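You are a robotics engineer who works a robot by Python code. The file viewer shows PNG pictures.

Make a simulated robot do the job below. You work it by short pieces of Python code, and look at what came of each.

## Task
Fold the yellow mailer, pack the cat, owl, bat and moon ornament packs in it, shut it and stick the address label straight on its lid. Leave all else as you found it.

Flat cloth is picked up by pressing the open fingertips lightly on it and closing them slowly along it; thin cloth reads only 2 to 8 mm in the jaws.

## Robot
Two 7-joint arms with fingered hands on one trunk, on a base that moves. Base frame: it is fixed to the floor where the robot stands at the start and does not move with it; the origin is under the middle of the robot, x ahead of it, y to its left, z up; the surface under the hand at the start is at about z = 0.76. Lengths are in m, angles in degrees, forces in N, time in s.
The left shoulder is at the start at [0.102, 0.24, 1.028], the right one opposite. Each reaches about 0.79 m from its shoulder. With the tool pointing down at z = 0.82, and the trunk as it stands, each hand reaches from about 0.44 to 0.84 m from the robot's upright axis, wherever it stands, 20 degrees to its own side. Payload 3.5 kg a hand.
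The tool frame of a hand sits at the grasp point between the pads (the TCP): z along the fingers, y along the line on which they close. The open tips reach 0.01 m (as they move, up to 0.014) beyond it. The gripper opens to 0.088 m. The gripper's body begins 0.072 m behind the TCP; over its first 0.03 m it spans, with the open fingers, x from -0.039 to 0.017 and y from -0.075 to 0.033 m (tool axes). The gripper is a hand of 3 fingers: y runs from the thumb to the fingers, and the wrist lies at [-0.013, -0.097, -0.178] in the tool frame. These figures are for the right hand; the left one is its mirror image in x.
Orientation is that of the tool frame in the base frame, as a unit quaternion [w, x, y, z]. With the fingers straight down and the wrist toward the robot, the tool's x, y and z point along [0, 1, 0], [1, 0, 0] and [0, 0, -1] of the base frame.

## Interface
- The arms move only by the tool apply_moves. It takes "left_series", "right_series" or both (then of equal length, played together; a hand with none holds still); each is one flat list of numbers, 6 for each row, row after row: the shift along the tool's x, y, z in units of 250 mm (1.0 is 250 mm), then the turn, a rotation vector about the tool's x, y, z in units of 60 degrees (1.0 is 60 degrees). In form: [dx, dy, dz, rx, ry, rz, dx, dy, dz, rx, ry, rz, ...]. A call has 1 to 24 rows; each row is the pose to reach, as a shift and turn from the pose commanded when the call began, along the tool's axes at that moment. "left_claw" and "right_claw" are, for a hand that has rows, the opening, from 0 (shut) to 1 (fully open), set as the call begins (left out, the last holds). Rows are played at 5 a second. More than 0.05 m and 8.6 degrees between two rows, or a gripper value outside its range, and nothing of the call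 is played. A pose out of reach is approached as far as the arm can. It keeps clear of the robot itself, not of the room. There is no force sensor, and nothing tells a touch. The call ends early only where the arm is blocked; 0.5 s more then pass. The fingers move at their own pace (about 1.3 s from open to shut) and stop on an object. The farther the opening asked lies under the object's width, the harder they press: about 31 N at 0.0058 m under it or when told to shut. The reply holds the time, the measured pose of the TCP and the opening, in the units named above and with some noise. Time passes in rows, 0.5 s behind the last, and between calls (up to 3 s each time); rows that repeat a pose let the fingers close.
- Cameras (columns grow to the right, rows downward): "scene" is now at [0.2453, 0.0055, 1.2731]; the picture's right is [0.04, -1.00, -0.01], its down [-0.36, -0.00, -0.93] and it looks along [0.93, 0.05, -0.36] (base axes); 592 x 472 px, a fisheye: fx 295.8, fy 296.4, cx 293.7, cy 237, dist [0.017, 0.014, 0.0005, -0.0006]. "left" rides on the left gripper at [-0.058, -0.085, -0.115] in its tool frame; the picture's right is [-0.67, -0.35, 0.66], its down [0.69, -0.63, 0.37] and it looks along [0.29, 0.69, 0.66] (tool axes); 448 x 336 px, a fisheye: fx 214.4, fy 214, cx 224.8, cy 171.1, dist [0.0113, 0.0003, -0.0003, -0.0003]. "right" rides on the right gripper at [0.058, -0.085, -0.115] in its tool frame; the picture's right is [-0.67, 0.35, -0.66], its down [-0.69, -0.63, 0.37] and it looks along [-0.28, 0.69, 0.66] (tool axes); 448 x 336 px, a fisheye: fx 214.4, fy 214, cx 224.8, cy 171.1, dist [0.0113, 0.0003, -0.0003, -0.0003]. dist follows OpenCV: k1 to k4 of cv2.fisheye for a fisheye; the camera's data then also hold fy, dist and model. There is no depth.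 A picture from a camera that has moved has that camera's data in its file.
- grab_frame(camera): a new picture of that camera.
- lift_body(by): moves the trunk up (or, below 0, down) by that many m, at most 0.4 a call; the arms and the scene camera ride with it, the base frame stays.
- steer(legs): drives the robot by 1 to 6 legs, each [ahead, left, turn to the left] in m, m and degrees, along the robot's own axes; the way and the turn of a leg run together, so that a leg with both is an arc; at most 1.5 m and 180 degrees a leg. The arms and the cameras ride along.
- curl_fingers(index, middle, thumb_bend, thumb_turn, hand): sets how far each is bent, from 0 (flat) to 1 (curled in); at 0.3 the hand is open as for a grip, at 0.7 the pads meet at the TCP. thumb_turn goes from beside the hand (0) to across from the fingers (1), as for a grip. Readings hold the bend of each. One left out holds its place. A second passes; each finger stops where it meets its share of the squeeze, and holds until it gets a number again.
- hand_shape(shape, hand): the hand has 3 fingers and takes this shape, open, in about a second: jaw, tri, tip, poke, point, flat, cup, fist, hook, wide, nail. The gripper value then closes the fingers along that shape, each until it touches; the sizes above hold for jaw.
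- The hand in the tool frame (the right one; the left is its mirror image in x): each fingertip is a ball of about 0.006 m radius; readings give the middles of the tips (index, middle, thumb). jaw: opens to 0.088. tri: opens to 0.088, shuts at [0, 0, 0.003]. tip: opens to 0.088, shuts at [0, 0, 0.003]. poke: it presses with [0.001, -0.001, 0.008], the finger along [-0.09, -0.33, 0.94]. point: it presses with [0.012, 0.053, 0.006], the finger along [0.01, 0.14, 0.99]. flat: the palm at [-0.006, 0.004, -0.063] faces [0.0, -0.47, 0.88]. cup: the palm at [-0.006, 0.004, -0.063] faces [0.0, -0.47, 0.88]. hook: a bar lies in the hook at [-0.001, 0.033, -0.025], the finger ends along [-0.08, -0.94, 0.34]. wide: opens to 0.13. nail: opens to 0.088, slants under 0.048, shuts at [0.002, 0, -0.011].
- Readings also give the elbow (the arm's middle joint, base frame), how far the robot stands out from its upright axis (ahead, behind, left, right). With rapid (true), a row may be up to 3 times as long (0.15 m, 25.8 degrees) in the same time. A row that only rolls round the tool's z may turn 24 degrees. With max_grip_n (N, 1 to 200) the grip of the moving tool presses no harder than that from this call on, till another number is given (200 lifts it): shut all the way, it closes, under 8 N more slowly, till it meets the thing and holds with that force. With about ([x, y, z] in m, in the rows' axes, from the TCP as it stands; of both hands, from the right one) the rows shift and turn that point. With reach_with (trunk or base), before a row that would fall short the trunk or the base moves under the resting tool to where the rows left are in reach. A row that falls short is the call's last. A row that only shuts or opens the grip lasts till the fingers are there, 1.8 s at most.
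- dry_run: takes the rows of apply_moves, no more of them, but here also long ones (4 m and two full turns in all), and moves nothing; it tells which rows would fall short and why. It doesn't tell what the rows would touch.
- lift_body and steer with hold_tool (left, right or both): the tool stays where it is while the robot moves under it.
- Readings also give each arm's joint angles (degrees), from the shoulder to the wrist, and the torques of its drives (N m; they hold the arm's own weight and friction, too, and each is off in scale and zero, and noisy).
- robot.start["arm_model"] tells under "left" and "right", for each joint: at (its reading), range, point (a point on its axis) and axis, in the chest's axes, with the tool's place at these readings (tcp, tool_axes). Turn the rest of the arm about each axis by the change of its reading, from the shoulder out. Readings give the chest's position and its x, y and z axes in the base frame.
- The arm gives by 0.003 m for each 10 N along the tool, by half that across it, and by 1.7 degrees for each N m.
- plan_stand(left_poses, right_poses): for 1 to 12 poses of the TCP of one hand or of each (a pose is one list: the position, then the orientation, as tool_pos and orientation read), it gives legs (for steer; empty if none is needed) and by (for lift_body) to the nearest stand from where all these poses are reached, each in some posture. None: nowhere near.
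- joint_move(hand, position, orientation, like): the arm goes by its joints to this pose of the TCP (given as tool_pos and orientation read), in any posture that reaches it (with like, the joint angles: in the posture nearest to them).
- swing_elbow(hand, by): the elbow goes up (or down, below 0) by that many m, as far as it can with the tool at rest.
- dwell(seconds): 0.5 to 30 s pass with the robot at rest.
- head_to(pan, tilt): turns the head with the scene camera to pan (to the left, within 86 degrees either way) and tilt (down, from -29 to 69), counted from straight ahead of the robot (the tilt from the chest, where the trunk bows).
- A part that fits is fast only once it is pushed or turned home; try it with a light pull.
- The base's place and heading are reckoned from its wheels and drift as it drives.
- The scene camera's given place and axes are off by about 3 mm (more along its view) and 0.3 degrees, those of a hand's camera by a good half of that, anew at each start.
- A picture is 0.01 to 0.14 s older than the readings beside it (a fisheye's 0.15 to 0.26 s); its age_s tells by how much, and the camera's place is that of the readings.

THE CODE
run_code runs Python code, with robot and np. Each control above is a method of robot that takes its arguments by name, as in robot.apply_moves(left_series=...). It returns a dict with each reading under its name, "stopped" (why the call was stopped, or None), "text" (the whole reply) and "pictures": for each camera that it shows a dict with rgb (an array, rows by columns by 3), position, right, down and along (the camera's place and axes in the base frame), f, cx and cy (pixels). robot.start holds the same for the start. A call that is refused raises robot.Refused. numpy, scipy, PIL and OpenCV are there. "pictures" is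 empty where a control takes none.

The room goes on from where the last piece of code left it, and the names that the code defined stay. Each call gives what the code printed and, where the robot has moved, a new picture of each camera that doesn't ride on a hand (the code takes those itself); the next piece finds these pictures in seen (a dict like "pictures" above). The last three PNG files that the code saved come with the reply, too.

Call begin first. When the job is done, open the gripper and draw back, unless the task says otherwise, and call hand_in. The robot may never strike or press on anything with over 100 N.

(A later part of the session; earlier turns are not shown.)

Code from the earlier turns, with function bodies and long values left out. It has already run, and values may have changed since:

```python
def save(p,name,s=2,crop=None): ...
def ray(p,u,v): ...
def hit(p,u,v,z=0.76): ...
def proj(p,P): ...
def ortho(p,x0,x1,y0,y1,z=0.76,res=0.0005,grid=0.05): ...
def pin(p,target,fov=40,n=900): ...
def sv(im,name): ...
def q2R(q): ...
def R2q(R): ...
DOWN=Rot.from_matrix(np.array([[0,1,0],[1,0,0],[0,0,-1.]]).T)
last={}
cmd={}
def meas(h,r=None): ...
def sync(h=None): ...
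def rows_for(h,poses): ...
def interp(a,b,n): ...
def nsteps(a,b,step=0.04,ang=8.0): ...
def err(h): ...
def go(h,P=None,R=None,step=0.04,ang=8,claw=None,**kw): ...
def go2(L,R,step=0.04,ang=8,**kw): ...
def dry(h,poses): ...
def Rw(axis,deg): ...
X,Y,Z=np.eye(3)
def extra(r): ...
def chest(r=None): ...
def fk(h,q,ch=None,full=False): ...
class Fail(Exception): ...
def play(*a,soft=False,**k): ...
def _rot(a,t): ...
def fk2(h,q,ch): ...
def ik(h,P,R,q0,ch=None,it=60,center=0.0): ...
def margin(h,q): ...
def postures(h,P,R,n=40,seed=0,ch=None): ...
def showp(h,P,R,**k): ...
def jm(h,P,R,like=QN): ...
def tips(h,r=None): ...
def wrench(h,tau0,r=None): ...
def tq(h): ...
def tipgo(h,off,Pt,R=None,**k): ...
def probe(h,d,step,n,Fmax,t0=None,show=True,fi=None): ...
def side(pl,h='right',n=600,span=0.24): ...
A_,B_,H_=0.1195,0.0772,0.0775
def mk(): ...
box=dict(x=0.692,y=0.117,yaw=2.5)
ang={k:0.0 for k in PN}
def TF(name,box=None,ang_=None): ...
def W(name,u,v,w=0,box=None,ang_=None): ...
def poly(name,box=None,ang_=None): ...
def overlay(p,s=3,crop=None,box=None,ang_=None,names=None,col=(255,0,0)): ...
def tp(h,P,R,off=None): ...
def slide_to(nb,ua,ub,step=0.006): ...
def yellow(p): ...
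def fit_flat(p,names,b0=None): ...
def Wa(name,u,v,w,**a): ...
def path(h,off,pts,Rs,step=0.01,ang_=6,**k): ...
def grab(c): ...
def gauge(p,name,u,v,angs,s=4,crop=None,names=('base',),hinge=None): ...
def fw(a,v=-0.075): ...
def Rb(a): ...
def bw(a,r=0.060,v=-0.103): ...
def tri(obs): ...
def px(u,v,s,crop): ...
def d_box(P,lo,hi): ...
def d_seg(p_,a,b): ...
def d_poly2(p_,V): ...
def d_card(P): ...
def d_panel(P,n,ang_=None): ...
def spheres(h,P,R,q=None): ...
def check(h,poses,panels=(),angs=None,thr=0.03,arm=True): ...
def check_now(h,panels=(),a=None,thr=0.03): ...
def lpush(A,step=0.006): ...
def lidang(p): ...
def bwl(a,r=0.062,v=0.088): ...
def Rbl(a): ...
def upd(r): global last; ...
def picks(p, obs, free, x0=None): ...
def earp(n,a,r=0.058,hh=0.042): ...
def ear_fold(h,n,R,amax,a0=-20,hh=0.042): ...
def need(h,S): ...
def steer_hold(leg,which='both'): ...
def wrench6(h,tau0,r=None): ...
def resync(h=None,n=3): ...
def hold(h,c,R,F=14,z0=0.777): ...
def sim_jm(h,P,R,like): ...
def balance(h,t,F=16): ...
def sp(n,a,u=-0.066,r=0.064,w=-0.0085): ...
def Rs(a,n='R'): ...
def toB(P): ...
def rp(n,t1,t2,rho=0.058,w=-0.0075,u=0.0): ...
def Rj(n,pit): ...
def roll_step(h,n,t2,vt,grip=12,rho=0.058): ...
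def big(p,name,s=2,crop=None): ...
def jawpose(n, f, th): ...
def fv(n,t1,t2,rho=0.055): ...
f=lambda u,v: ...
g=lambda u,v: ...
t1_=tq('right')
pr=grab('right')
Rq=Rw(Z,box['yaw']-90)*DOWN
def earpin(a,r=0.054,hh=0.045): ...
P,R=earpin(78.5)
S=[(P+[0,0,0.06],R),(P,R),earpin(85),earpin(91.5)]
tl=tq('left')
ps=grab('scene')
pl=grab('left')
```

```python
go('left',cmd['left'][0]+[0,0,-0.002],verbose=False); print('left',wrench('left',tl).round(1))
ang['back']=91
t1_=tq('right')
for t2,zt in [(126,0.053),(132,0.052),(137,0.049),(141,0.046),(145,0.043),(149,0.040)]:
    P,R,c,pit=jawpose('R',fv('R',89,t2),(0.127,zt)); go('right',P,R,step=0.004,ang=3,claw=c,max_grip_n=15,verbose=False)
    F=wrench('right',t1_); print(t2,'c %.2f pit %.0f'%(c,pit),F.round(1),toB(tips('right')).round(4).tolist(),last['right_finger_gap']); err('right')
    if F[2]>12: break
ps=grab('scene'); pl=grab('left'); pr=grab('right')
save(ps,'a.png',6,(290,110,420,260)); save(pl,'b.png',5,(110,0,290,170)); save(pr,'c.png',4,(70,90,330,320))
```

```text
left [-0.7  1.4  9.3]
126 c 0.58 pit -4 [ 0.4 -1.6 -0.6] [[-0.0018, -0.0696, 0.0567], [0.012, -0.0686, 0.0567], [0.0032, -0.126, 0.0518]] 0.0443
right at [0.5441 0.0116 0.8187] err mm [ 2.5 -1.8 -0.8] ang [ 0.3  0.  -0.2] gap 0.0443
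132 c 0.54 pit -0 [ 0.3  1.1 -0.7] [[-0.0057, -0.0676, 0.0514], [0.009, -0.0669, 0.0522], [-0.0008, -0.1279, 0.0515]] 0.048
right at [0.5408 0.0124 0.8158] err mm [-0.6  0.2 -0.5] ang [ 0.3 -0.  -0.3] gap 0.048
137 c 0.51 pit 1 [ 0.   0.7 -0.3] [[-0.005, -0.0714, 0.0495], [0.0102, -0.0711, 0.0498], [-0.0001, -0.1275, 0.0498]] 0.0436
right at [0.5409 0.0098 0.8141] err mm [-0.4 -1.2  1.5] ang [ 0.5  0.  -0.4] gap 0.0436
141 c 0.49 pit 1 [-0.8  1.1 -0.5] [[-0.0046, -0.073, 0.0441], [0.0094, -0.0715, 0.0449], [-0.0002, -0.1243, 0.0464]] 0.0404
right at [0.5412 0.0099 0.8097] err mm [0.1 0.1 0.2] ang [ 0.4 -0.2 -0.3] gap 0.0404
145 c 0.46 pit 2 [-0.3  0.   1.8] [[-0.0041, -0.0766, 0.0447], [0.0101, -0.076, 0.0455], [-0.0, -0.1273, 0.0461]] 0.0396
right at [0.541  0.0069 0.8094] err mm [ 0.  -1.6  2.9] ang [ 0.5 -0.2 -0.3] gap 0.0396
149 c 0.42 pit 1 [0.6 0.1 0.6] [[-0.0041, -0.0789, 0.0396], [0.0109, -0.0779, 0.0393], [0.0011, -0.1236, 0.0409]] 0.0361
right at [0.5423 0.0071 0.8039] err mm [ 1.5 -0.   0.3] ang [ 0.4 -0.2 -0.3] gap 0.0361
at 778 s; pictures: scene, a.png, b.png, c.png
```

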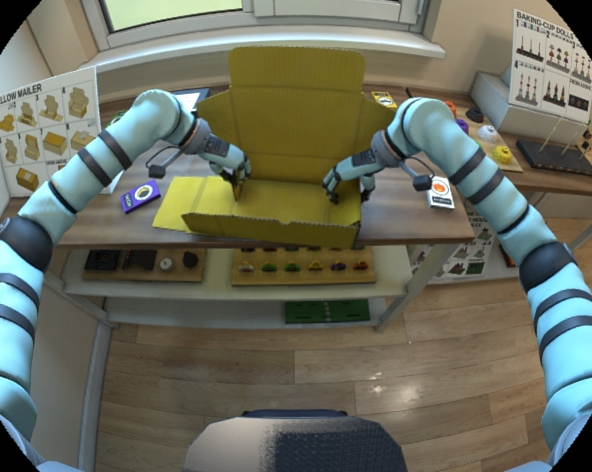

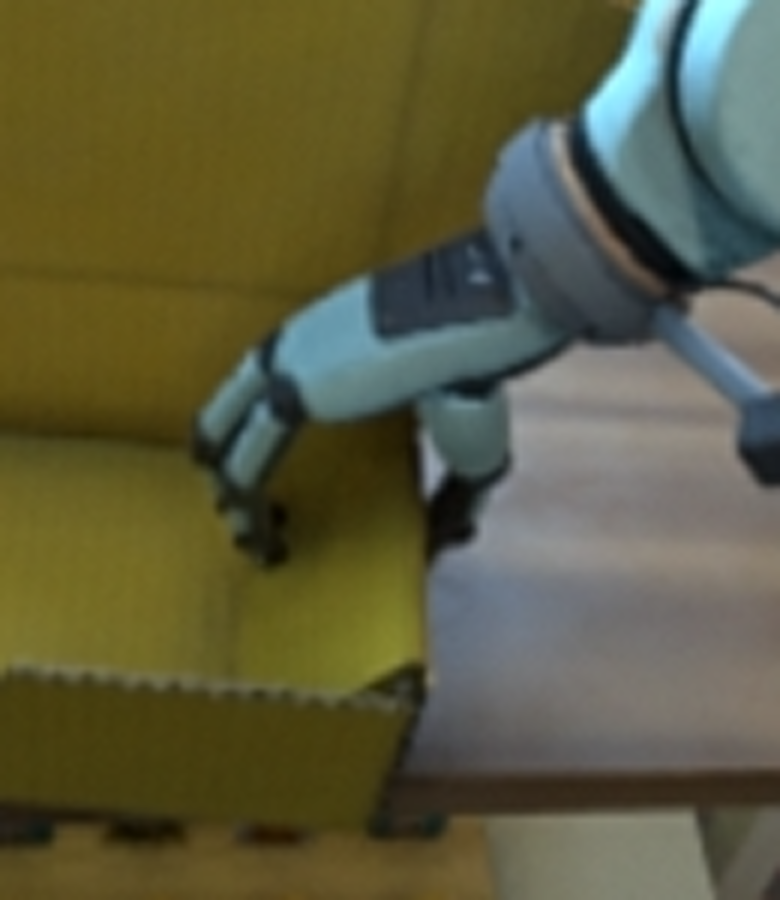

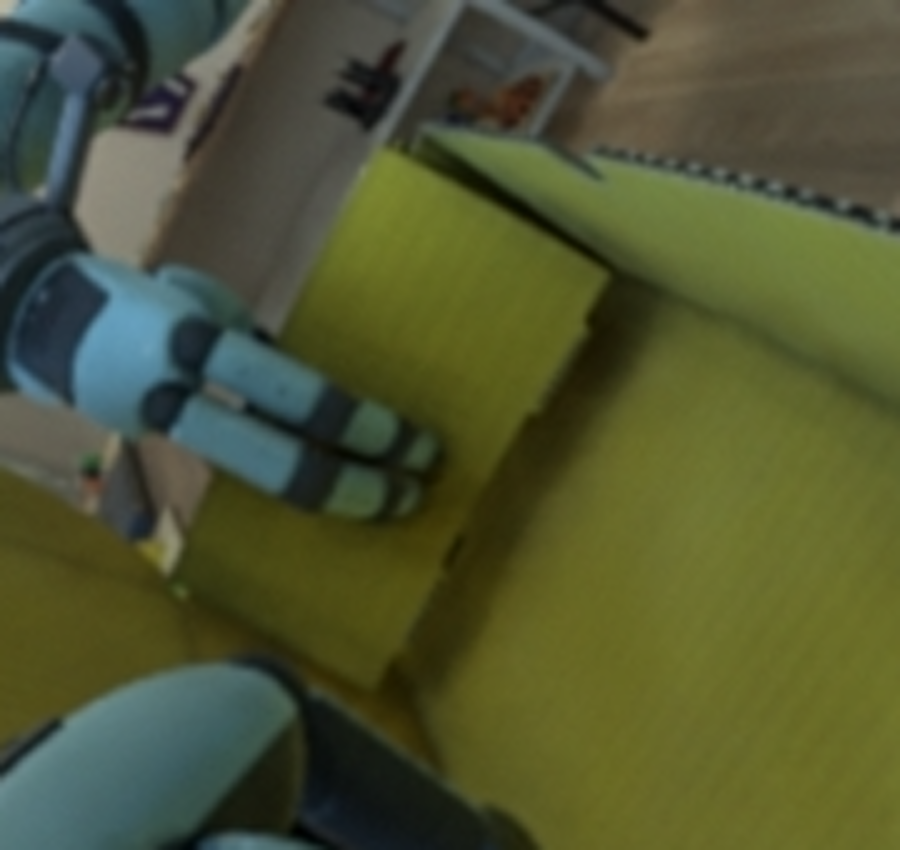

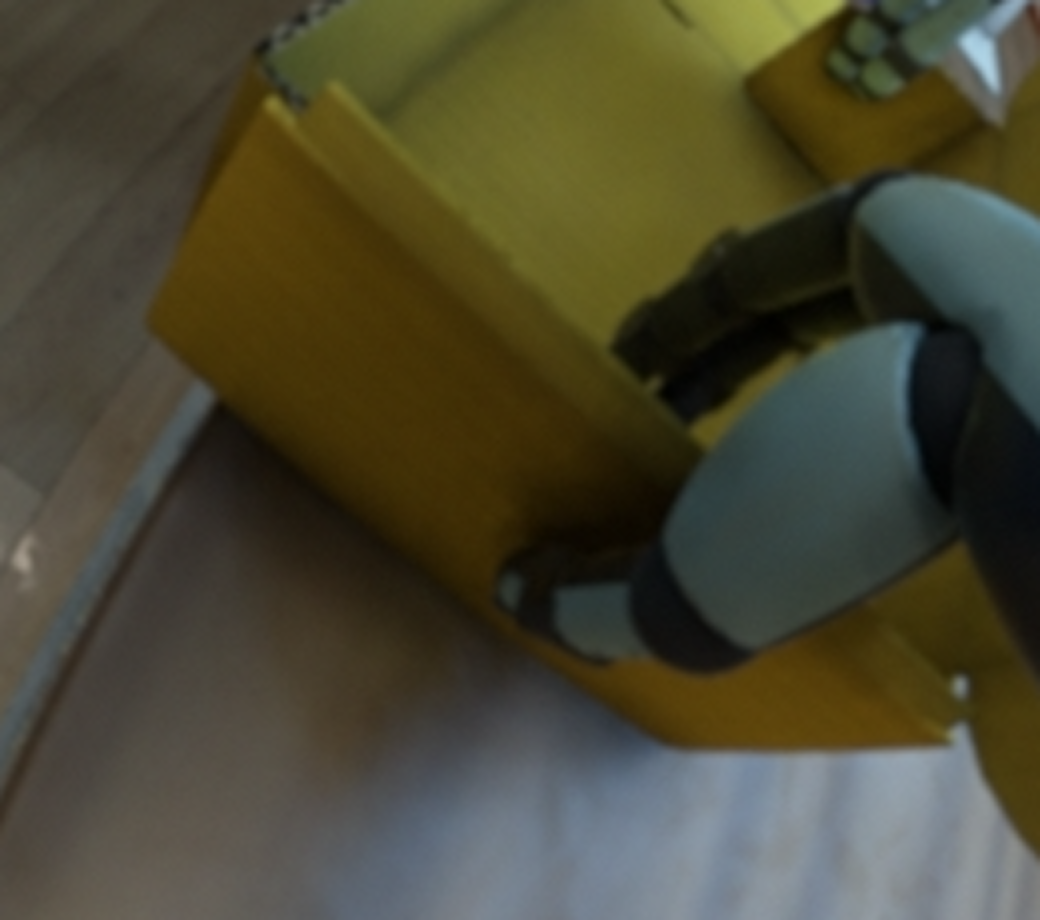

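```python
for t2,rho in [(155,0.052),(161,0.049),(167,0.047),(173,0.046)]:
    f=fv('R',90,t2,rho); zt=f[1]-0.002
    P,R,c,pit=jawpose('R',f,(0.127,zt)); go('right',P,R,step=0.004,ang=3,claw=c,max_grip_n=15,verbose=False)
    F=wrench('right',t1_); print(t2,np.round(f,4),'c %.2f pit %.0f'%(c,pit),F.round(1),toB(tips('right')).round(4).tolist(),last['right_finger_gap']); err('right')
    if F[2]>12: break
ps=grab('scene'); pl=grab('left'); pr=grab('right')
save(ps,'a.png',6,(290,110,420,260)); save(pl,'b.png',5,(110,0,290,170)); save(pr,'c.png',4,(70,70,330,320))
```

```text
155 [0.0824 0.0369] c 0.36 pit -3 [-0.1 -2.3  2.7] [[-0.0041, -0.088, 0.0386], [0.0104, -0.0881, 0.038], [0.0013, -0.1232, 0.0374]] 0.0277
right at [0.541  0.0023 0.8016] err mm [ 0.6 -2.   1.5] ang [-0.2 -0.1 -0.1] gap 0.0277
161 [0.0881 0.0365] c 0.30 pit -3 [ 1.6  3.2 -1. ] [[-0.0051, -0.088, 0.0378], [0.0097, -0.0875, 0.0381], [0.0008, -0.1243, 0.0366]] 0.0265
right at [0.5404 0.0012 0.801 ] err mm [ 0.3 -0.3  1.3] ang [ 0.2  0.1 -0.2] gap 0.0265
167 [0.0932 0.0359] c 0.24 pit -3 [ 1.9 -0.2 -2.4] [[-0.0029, -0.1004, 0.0352], [0.0105, -0.0986, 0.0358], [0.0007, -0.1214, 0.0352]] 0.021
right at [ 0.5411 -0.0045  0.7981] err mm [ 1.3 -3.5 -0.9] ang [ 0.2  0.1 -0.4] gap 0.021
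173 [0.098  0.0348] c 0.19 pit -4 [ 1.7 -0.1 -2.1] [[-0.0045, -0.1015, 0.0354], [0.0093, -0.1017, 0.0356], [0.0007, -0.122, 0.0359]] 0.0163
right at [ 0.5398 -0.0049  0.7973] err mm [ 0.3 -1.4 -0.7] ang [-0.   0.1 -0.2] gap 0.0163
at 782 s; pictures: scene, a.png, b.png, c.png
```

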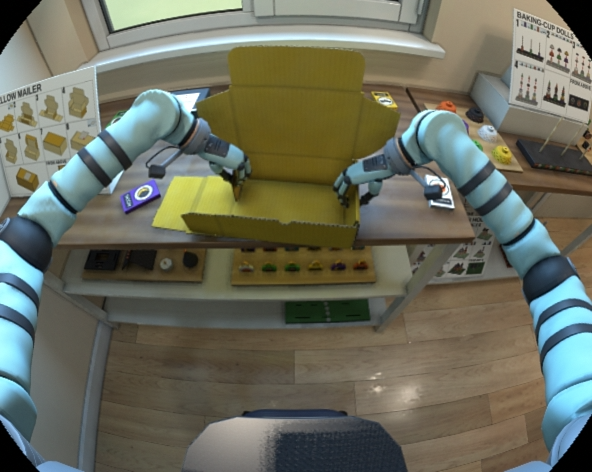

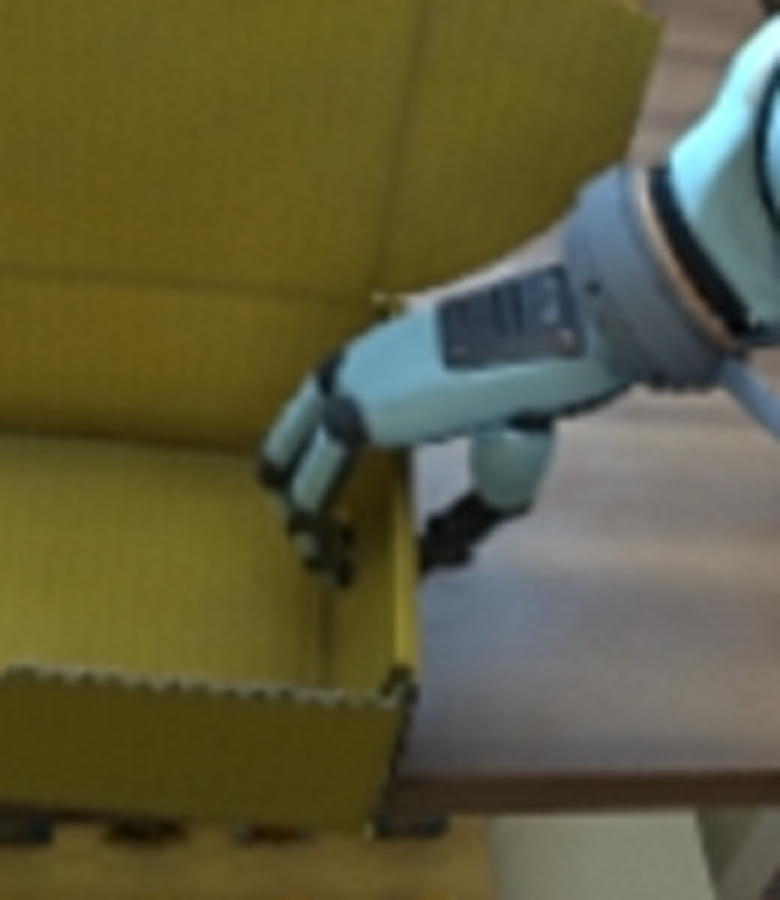

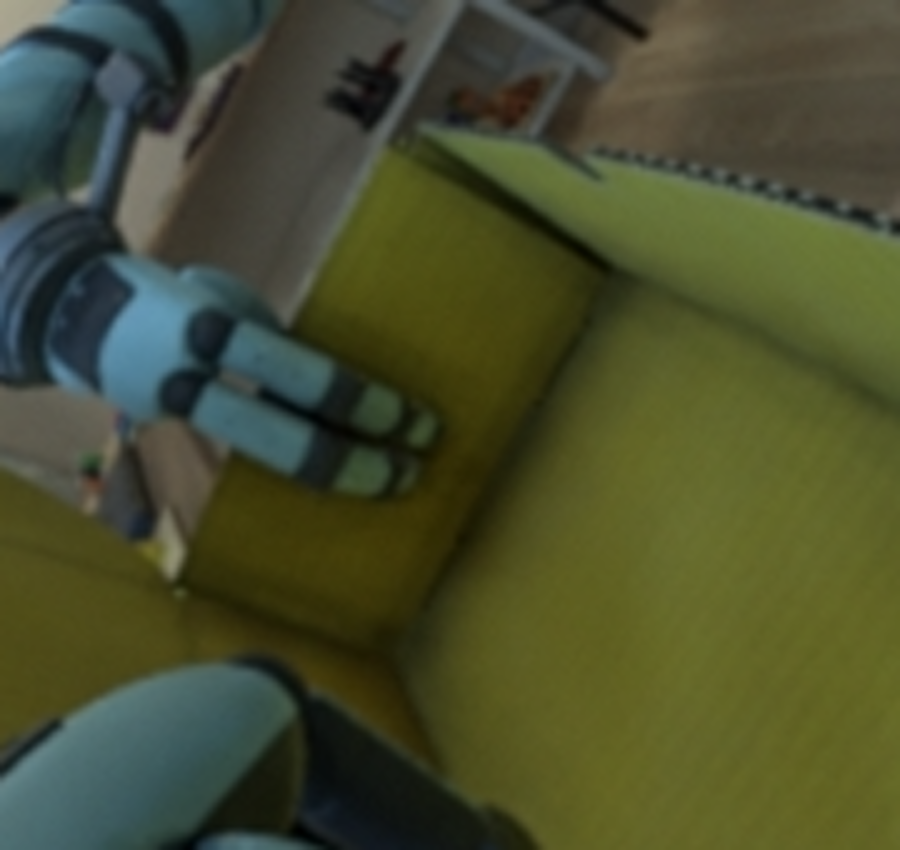

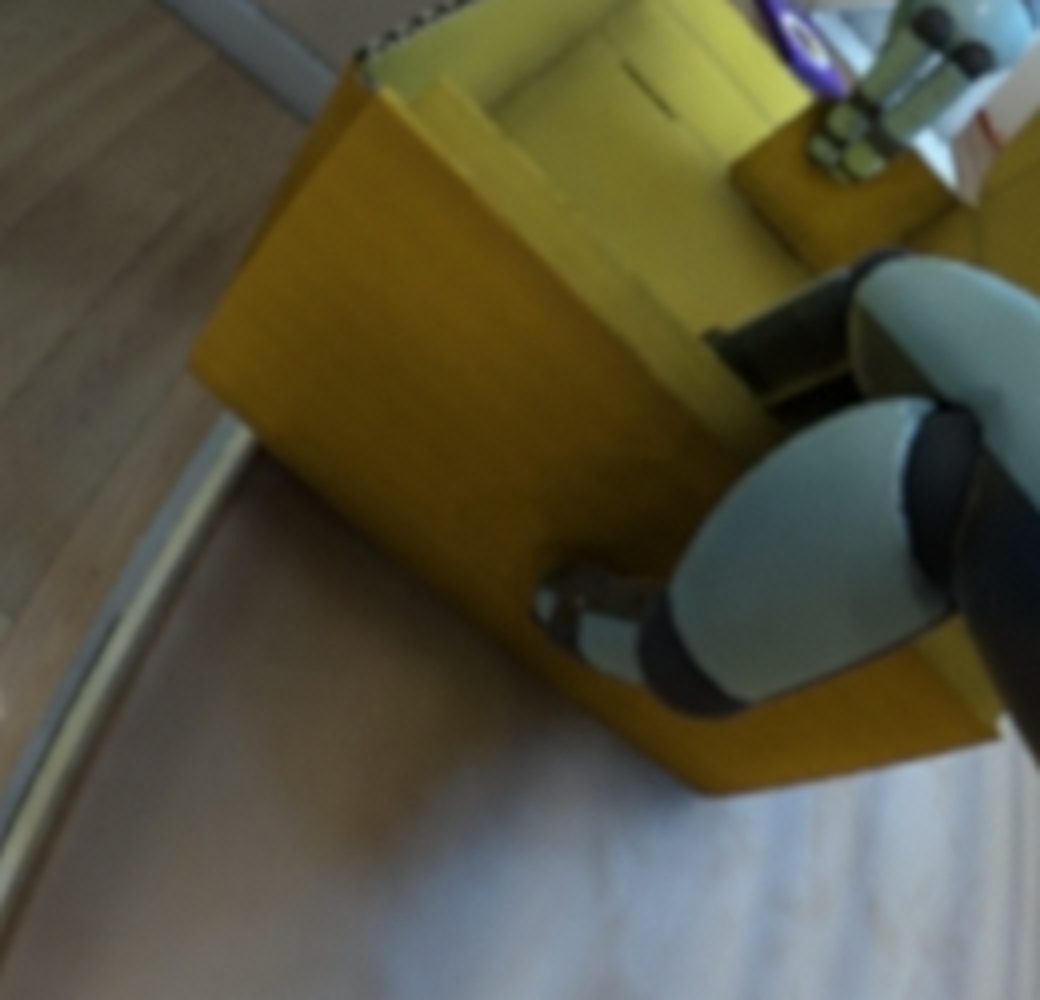

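```python
P=W('base',0,-0.1135,0.036); R=Rj('R',-2)
go('right',P,R,step=0.003,claw=0.12,max_grip_n=15,verbose=False); print(last['right_finger_gap'],toB(tips('right')).round(4).tolist(),wrench('right',t1_).round(1))
play(R=[(P,R)]*3,rc=0.0,max_grip_n=25); print(last['right_finger_gap'],toB(tips('right')).round(4).tolist(),wrench('right',t1_).round(1))
ps=grab('scene'); pl=grab('left'); pr=grab('right')
save(ps,'a.png',6,(290,110,420,260)); save(pl,'b.png',6,(130,10,270,160)); save(pr,'c.png',4,(70,70,330,320))
```

```text
0.0124 [[-0.0036, -0.1039, 0.0348], [0.0104, -0.1019, 0.0338], [0.0013, -0.1201, 0.0355]] [-0.6  0.4 -0.8]
right at [ 0.5396 -0.0052  0.7973] err mm [ 0.2 -0.9  0.1] ang [ 0.3 -0.1 -0.4] gap 0.0096
0.0096 [[-0.0036, -0.1054, 0.0346], [0.009, -0.1056, 0.0346], [0.0007, -0.1202, 0.0347]] [ 2.  -0.5 -1.2]
at 783 s; pictures: scene, a.png, b.png, c.png
```

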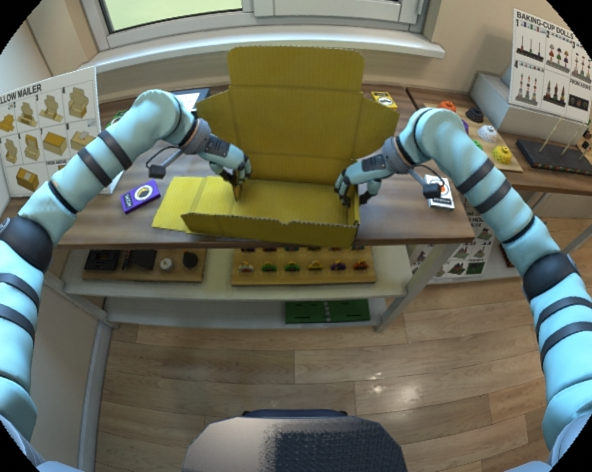

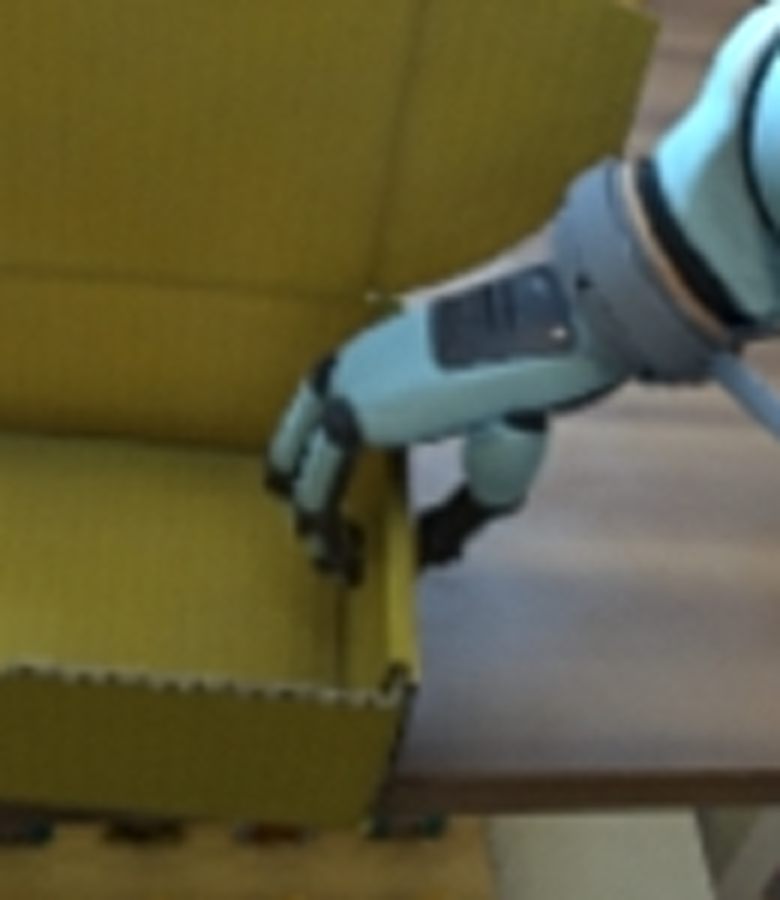

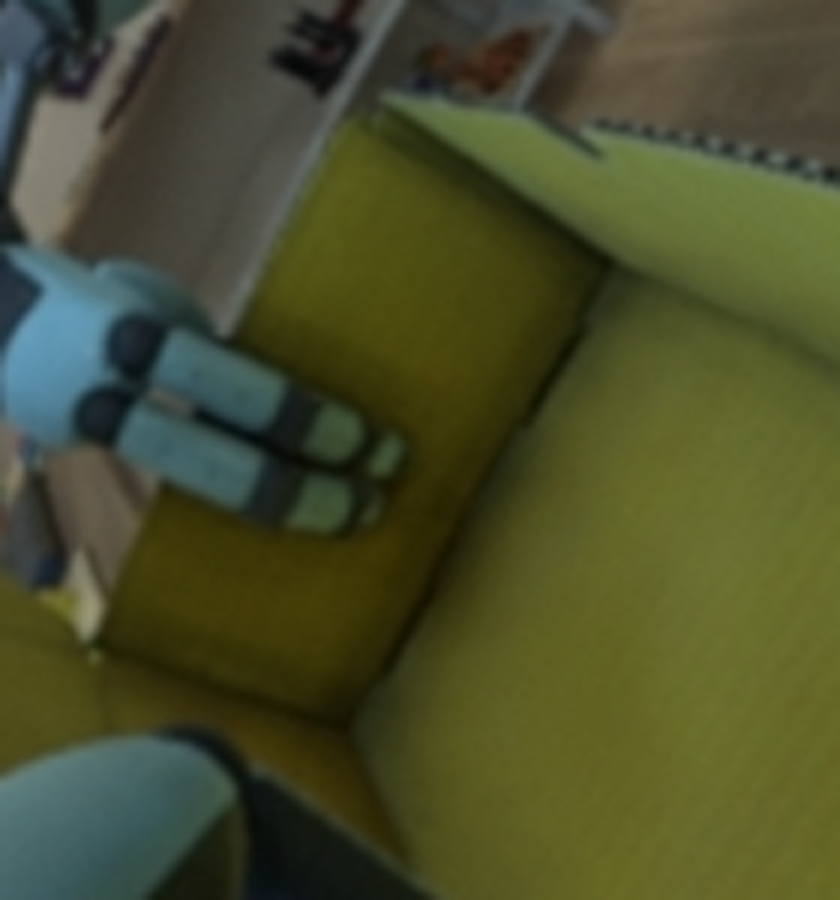

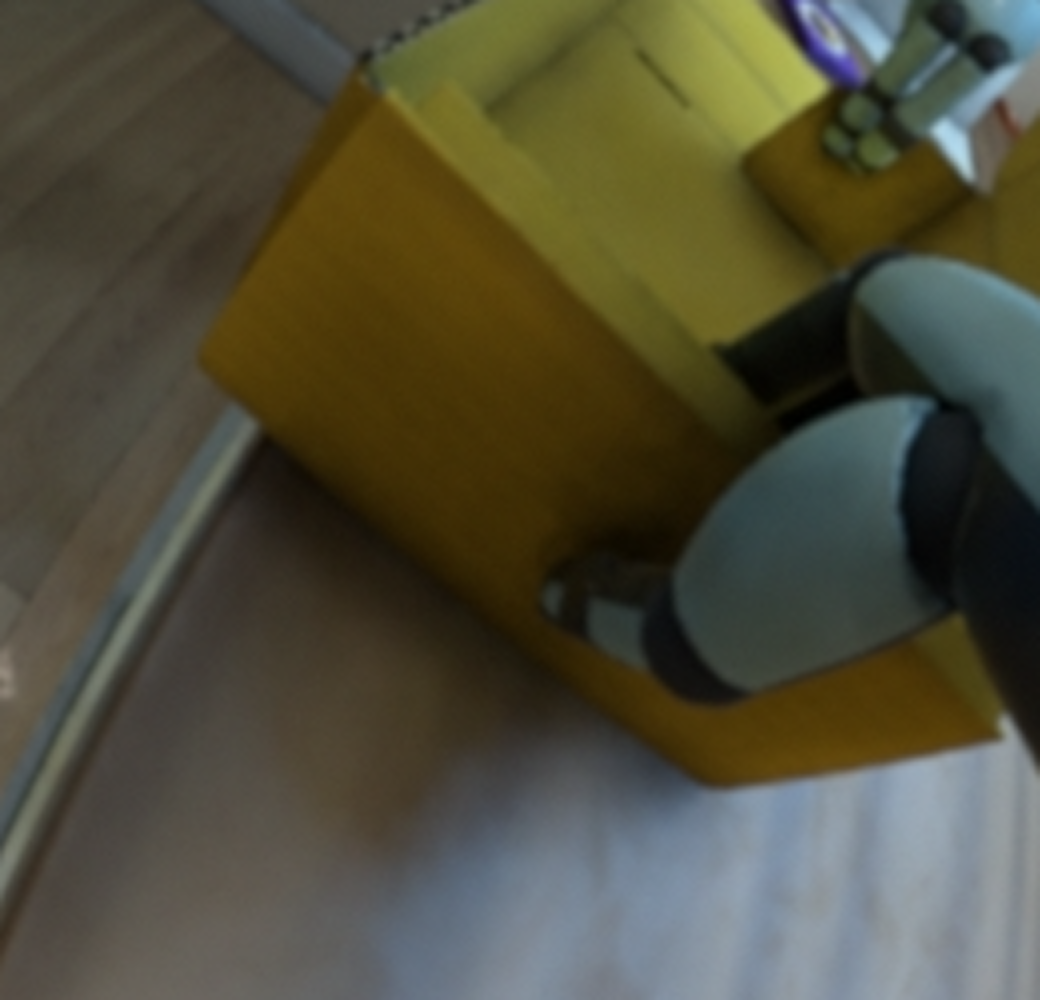

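```python
t2_=tq('right')
for z in (0.033,0.030,0.027,0.024,0.021,0.018,0.015):
    go('right',W('base',0,-0.1135,z),step=0.003,verbose=False); F=wrench('right',t2_)
    print(z,F.round(1),last['right_finger_gap'],toB(tips('right')).round(4).tolist())
    if F[2]>28: break
ps=grab('scene'); pl=grab('left'); pr=grab('right')
save(ps,'a.png',6,(290,110,420,260)); save(pl,'b.png',6,(130,10,270,160)); save(pr,'c.png',4,(70,50,330,300))
```

```text
0.033 [-3.6 -2.4  5.7] 0.0095 [[-0.0032, -0.1061, 0.0342], [0.0097, -0.107, 0.034], [0.0015, -0.1216, 0.0341]]
0.03 [ 0.3 -1.9 10. ] 0.0096 [[-0.0034, -0.1062, 0.0337], [0.0095, -0.107, 0.0335], [0.0013, -0.1216, 0.0336]]
0.027 [-2.7 -2.1 16.9] 0.0101 [[-0.0035, -0.1051, 0.0334], [0.0094, -0.1059, 0.0332], [0.0012, -0.1205, 0.0332]]
0.024 [-1.2 -2.2 21.3] 0.0101 [[-0.0036, -0.1051, 0.033], [0.0093, -0.1059, 0.0329], [0.0009, -0.1203, 0.0328]]
0.021 [-0.6 -2.3 26.9] 0.0101 [[-0.0042, -0.1072, 0.0321], [0.0083, -0.1071, 0.032], [-0.0008, -0.122, 0.032]]
0.018 [-0.9 -3.  28.8] 0.0106 [[-0.0041, -0.1063, 0.0308], [0.0084, -0.1061, 0.0307], [-0.0006, -0.1211, 0.0307]]
at 786 s; pictures: scene, a.png, b.png, c.png
```

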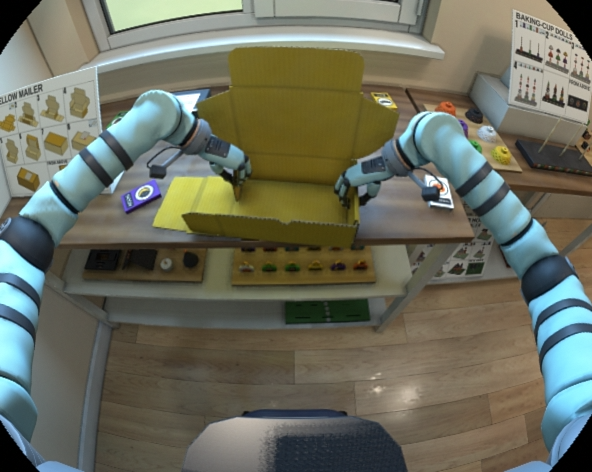

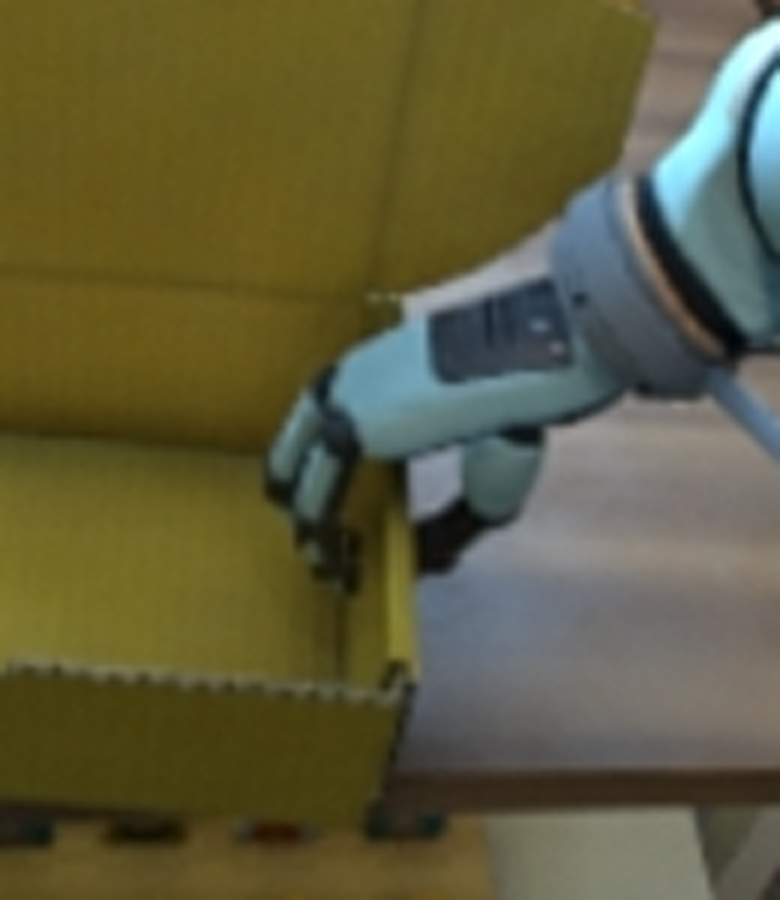

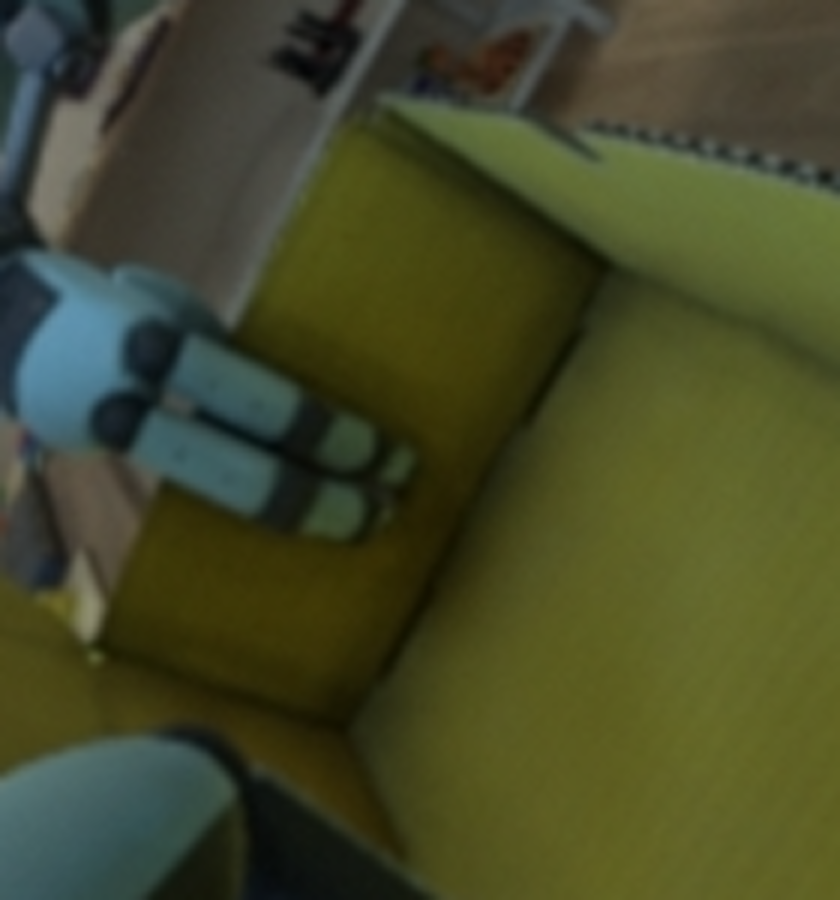

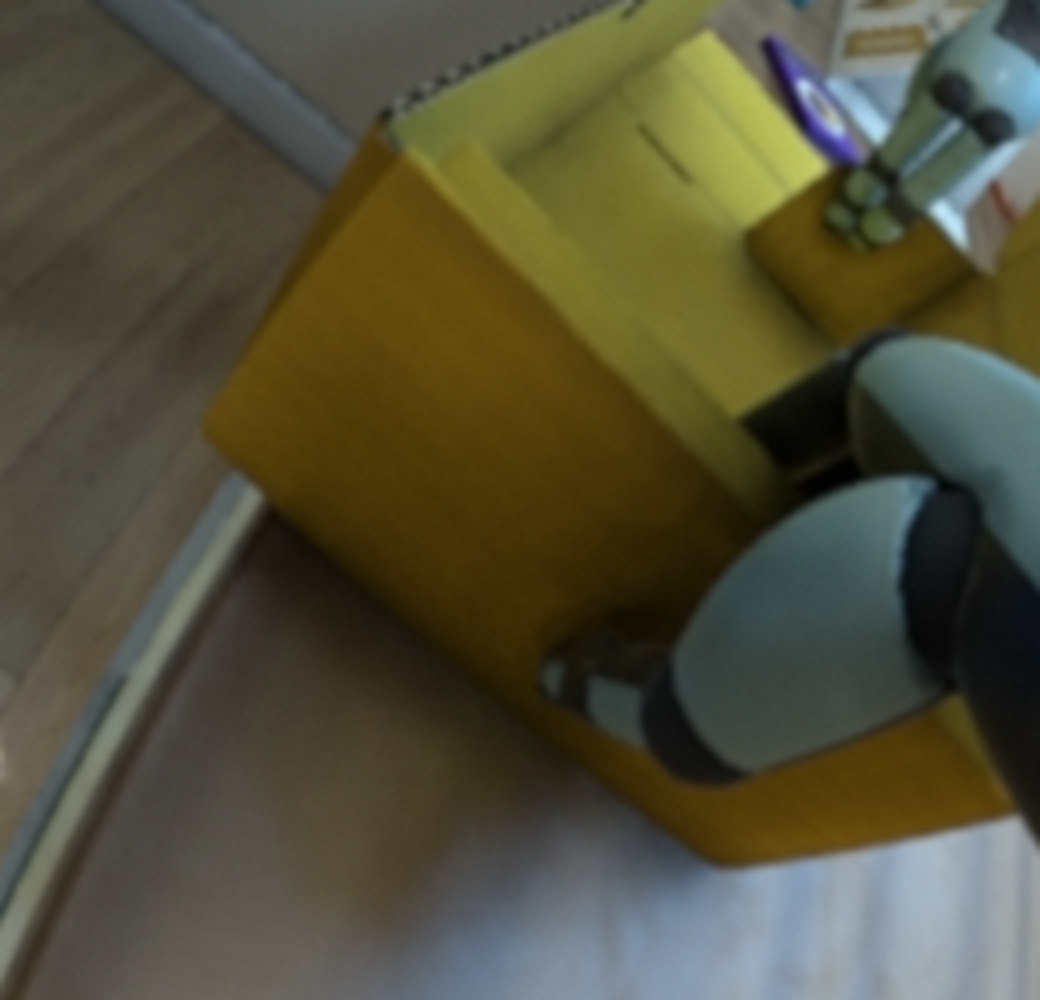

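```python
go('right',W('base',0,-0.1135,0.029),step=0.003,verbose=False); print(wrench('right',t2_).round(1))
for c in (0.14,0.2,0.3):
    play(R=[cmd['right']]*2,rc=c,verbose=False); print(c,last['right_finger_gap'],toB(tips('right')).round(4).tolist())
ps=grab('scene'); pl=grab('left'); pr=grab('right')
save(ps,'a.png',6,(290,110,420,260)); save(pl,'b.png',6,(130,10,270,160)); save(pr,'c.png',4,(70,50,330,300))
```

```text
[-2.8  1.5  4.2]
0.14 0.0138 [[-0.0039, -0.1031, 0.0279], [0.0095, -0.1025, 0.0286], [0.0003, -0.1229, 0.0289]]
0.2 0.0204 [[-0.0042, -0.0986, 0.0283], [0.0091, -0.0987, 0.0275], [-0.0004, -0.1272, 0.0271]]
0.3 0.0268 [[-0.0044, -0.0941, 0.0262], [0.0097, -0.0942, 0.0265], [0.0009, -0.1334, 0.0264]]
at 790 s; pictures: scene, a.png, b.png, c.png
```

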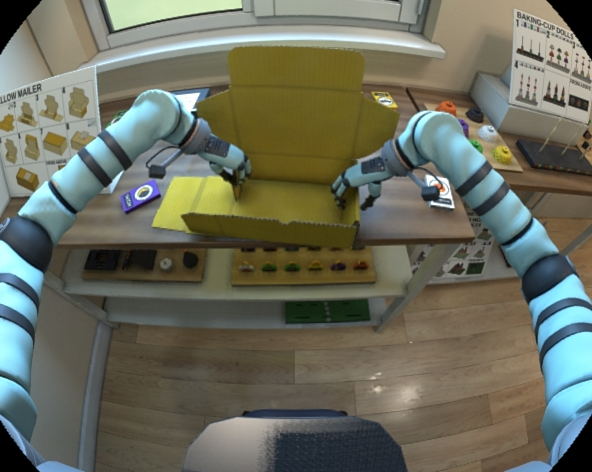

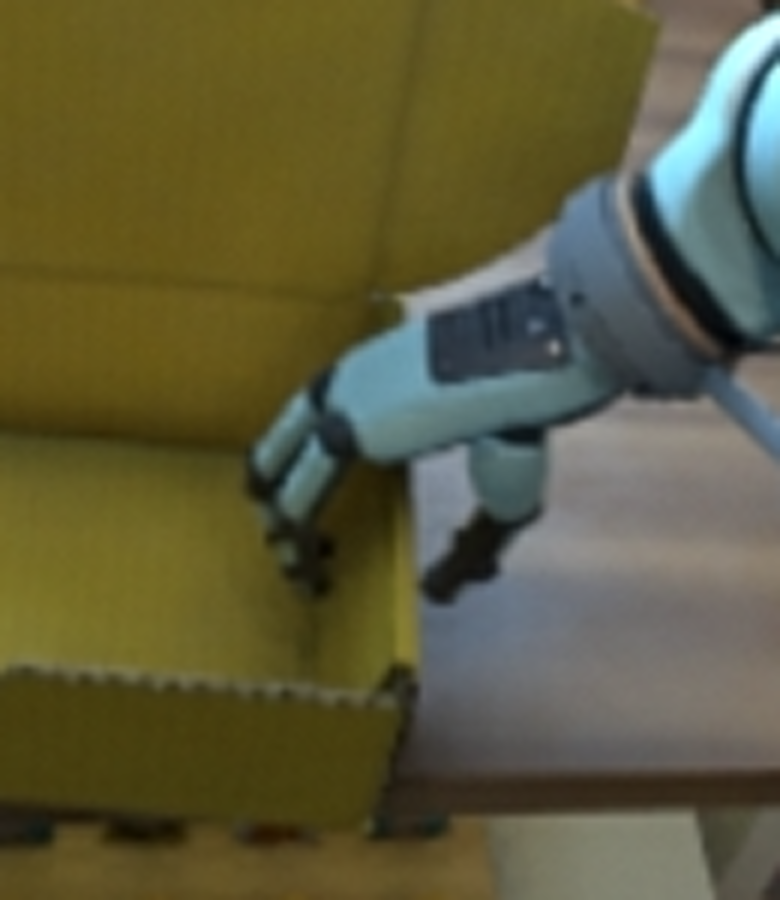

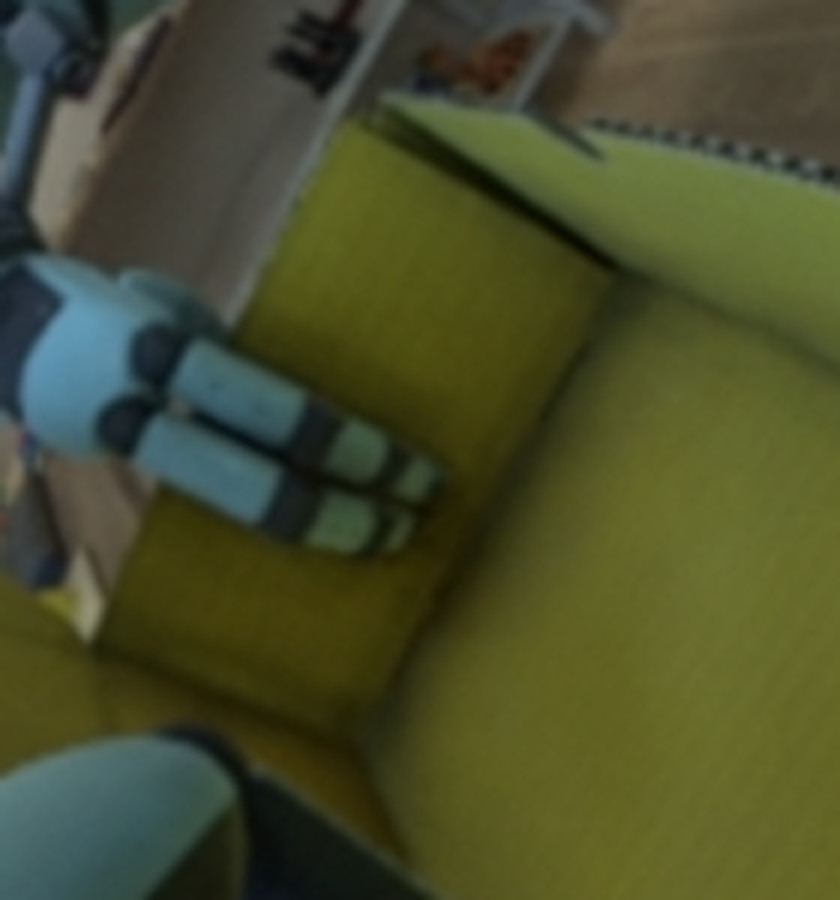

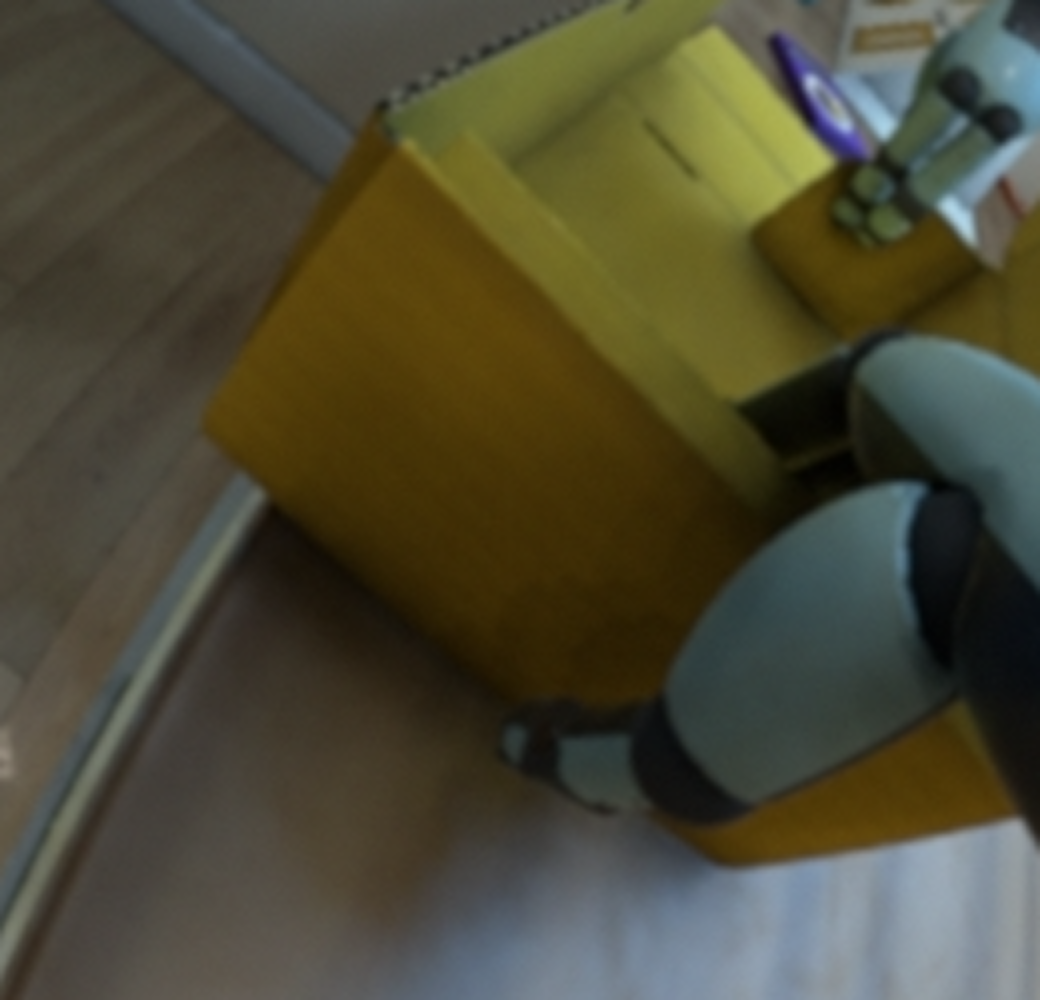

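```python
go('right',W('base',0,-0.1135,0.03),verbose=False)
play(R=[cmd['right']]*4,rc=0.0,max_grip_n=14); print(toB(tips('right')).round(4).tolist())
ps=grab('scene'); pl=grab('left'); pr=grab('right')
save(pr,'a.png',12,(150,60,230,130)); save(ps,'b.png',14,(325,170,380,255)); save(pl,'c.png',10,(150,10,250,90))
print(toB(np.array(pr['position'])).round(4))
```

```text
right at [ 0.5387 -0.0084  0.792 ] err mm [-0.7 -4.1  0.8] ang [ 0.1  0.1 -0.2] gap 0.0133
[[-0.0045, -0.104, 0.0296], [0.0096, -0.1039, 0.0297], [-0.0004, -0.1216, 0.0296]]
[-0.0584 -0.205   0.142 ]
at 793 s; pictures: scene, a.png, b.png, c.png
```

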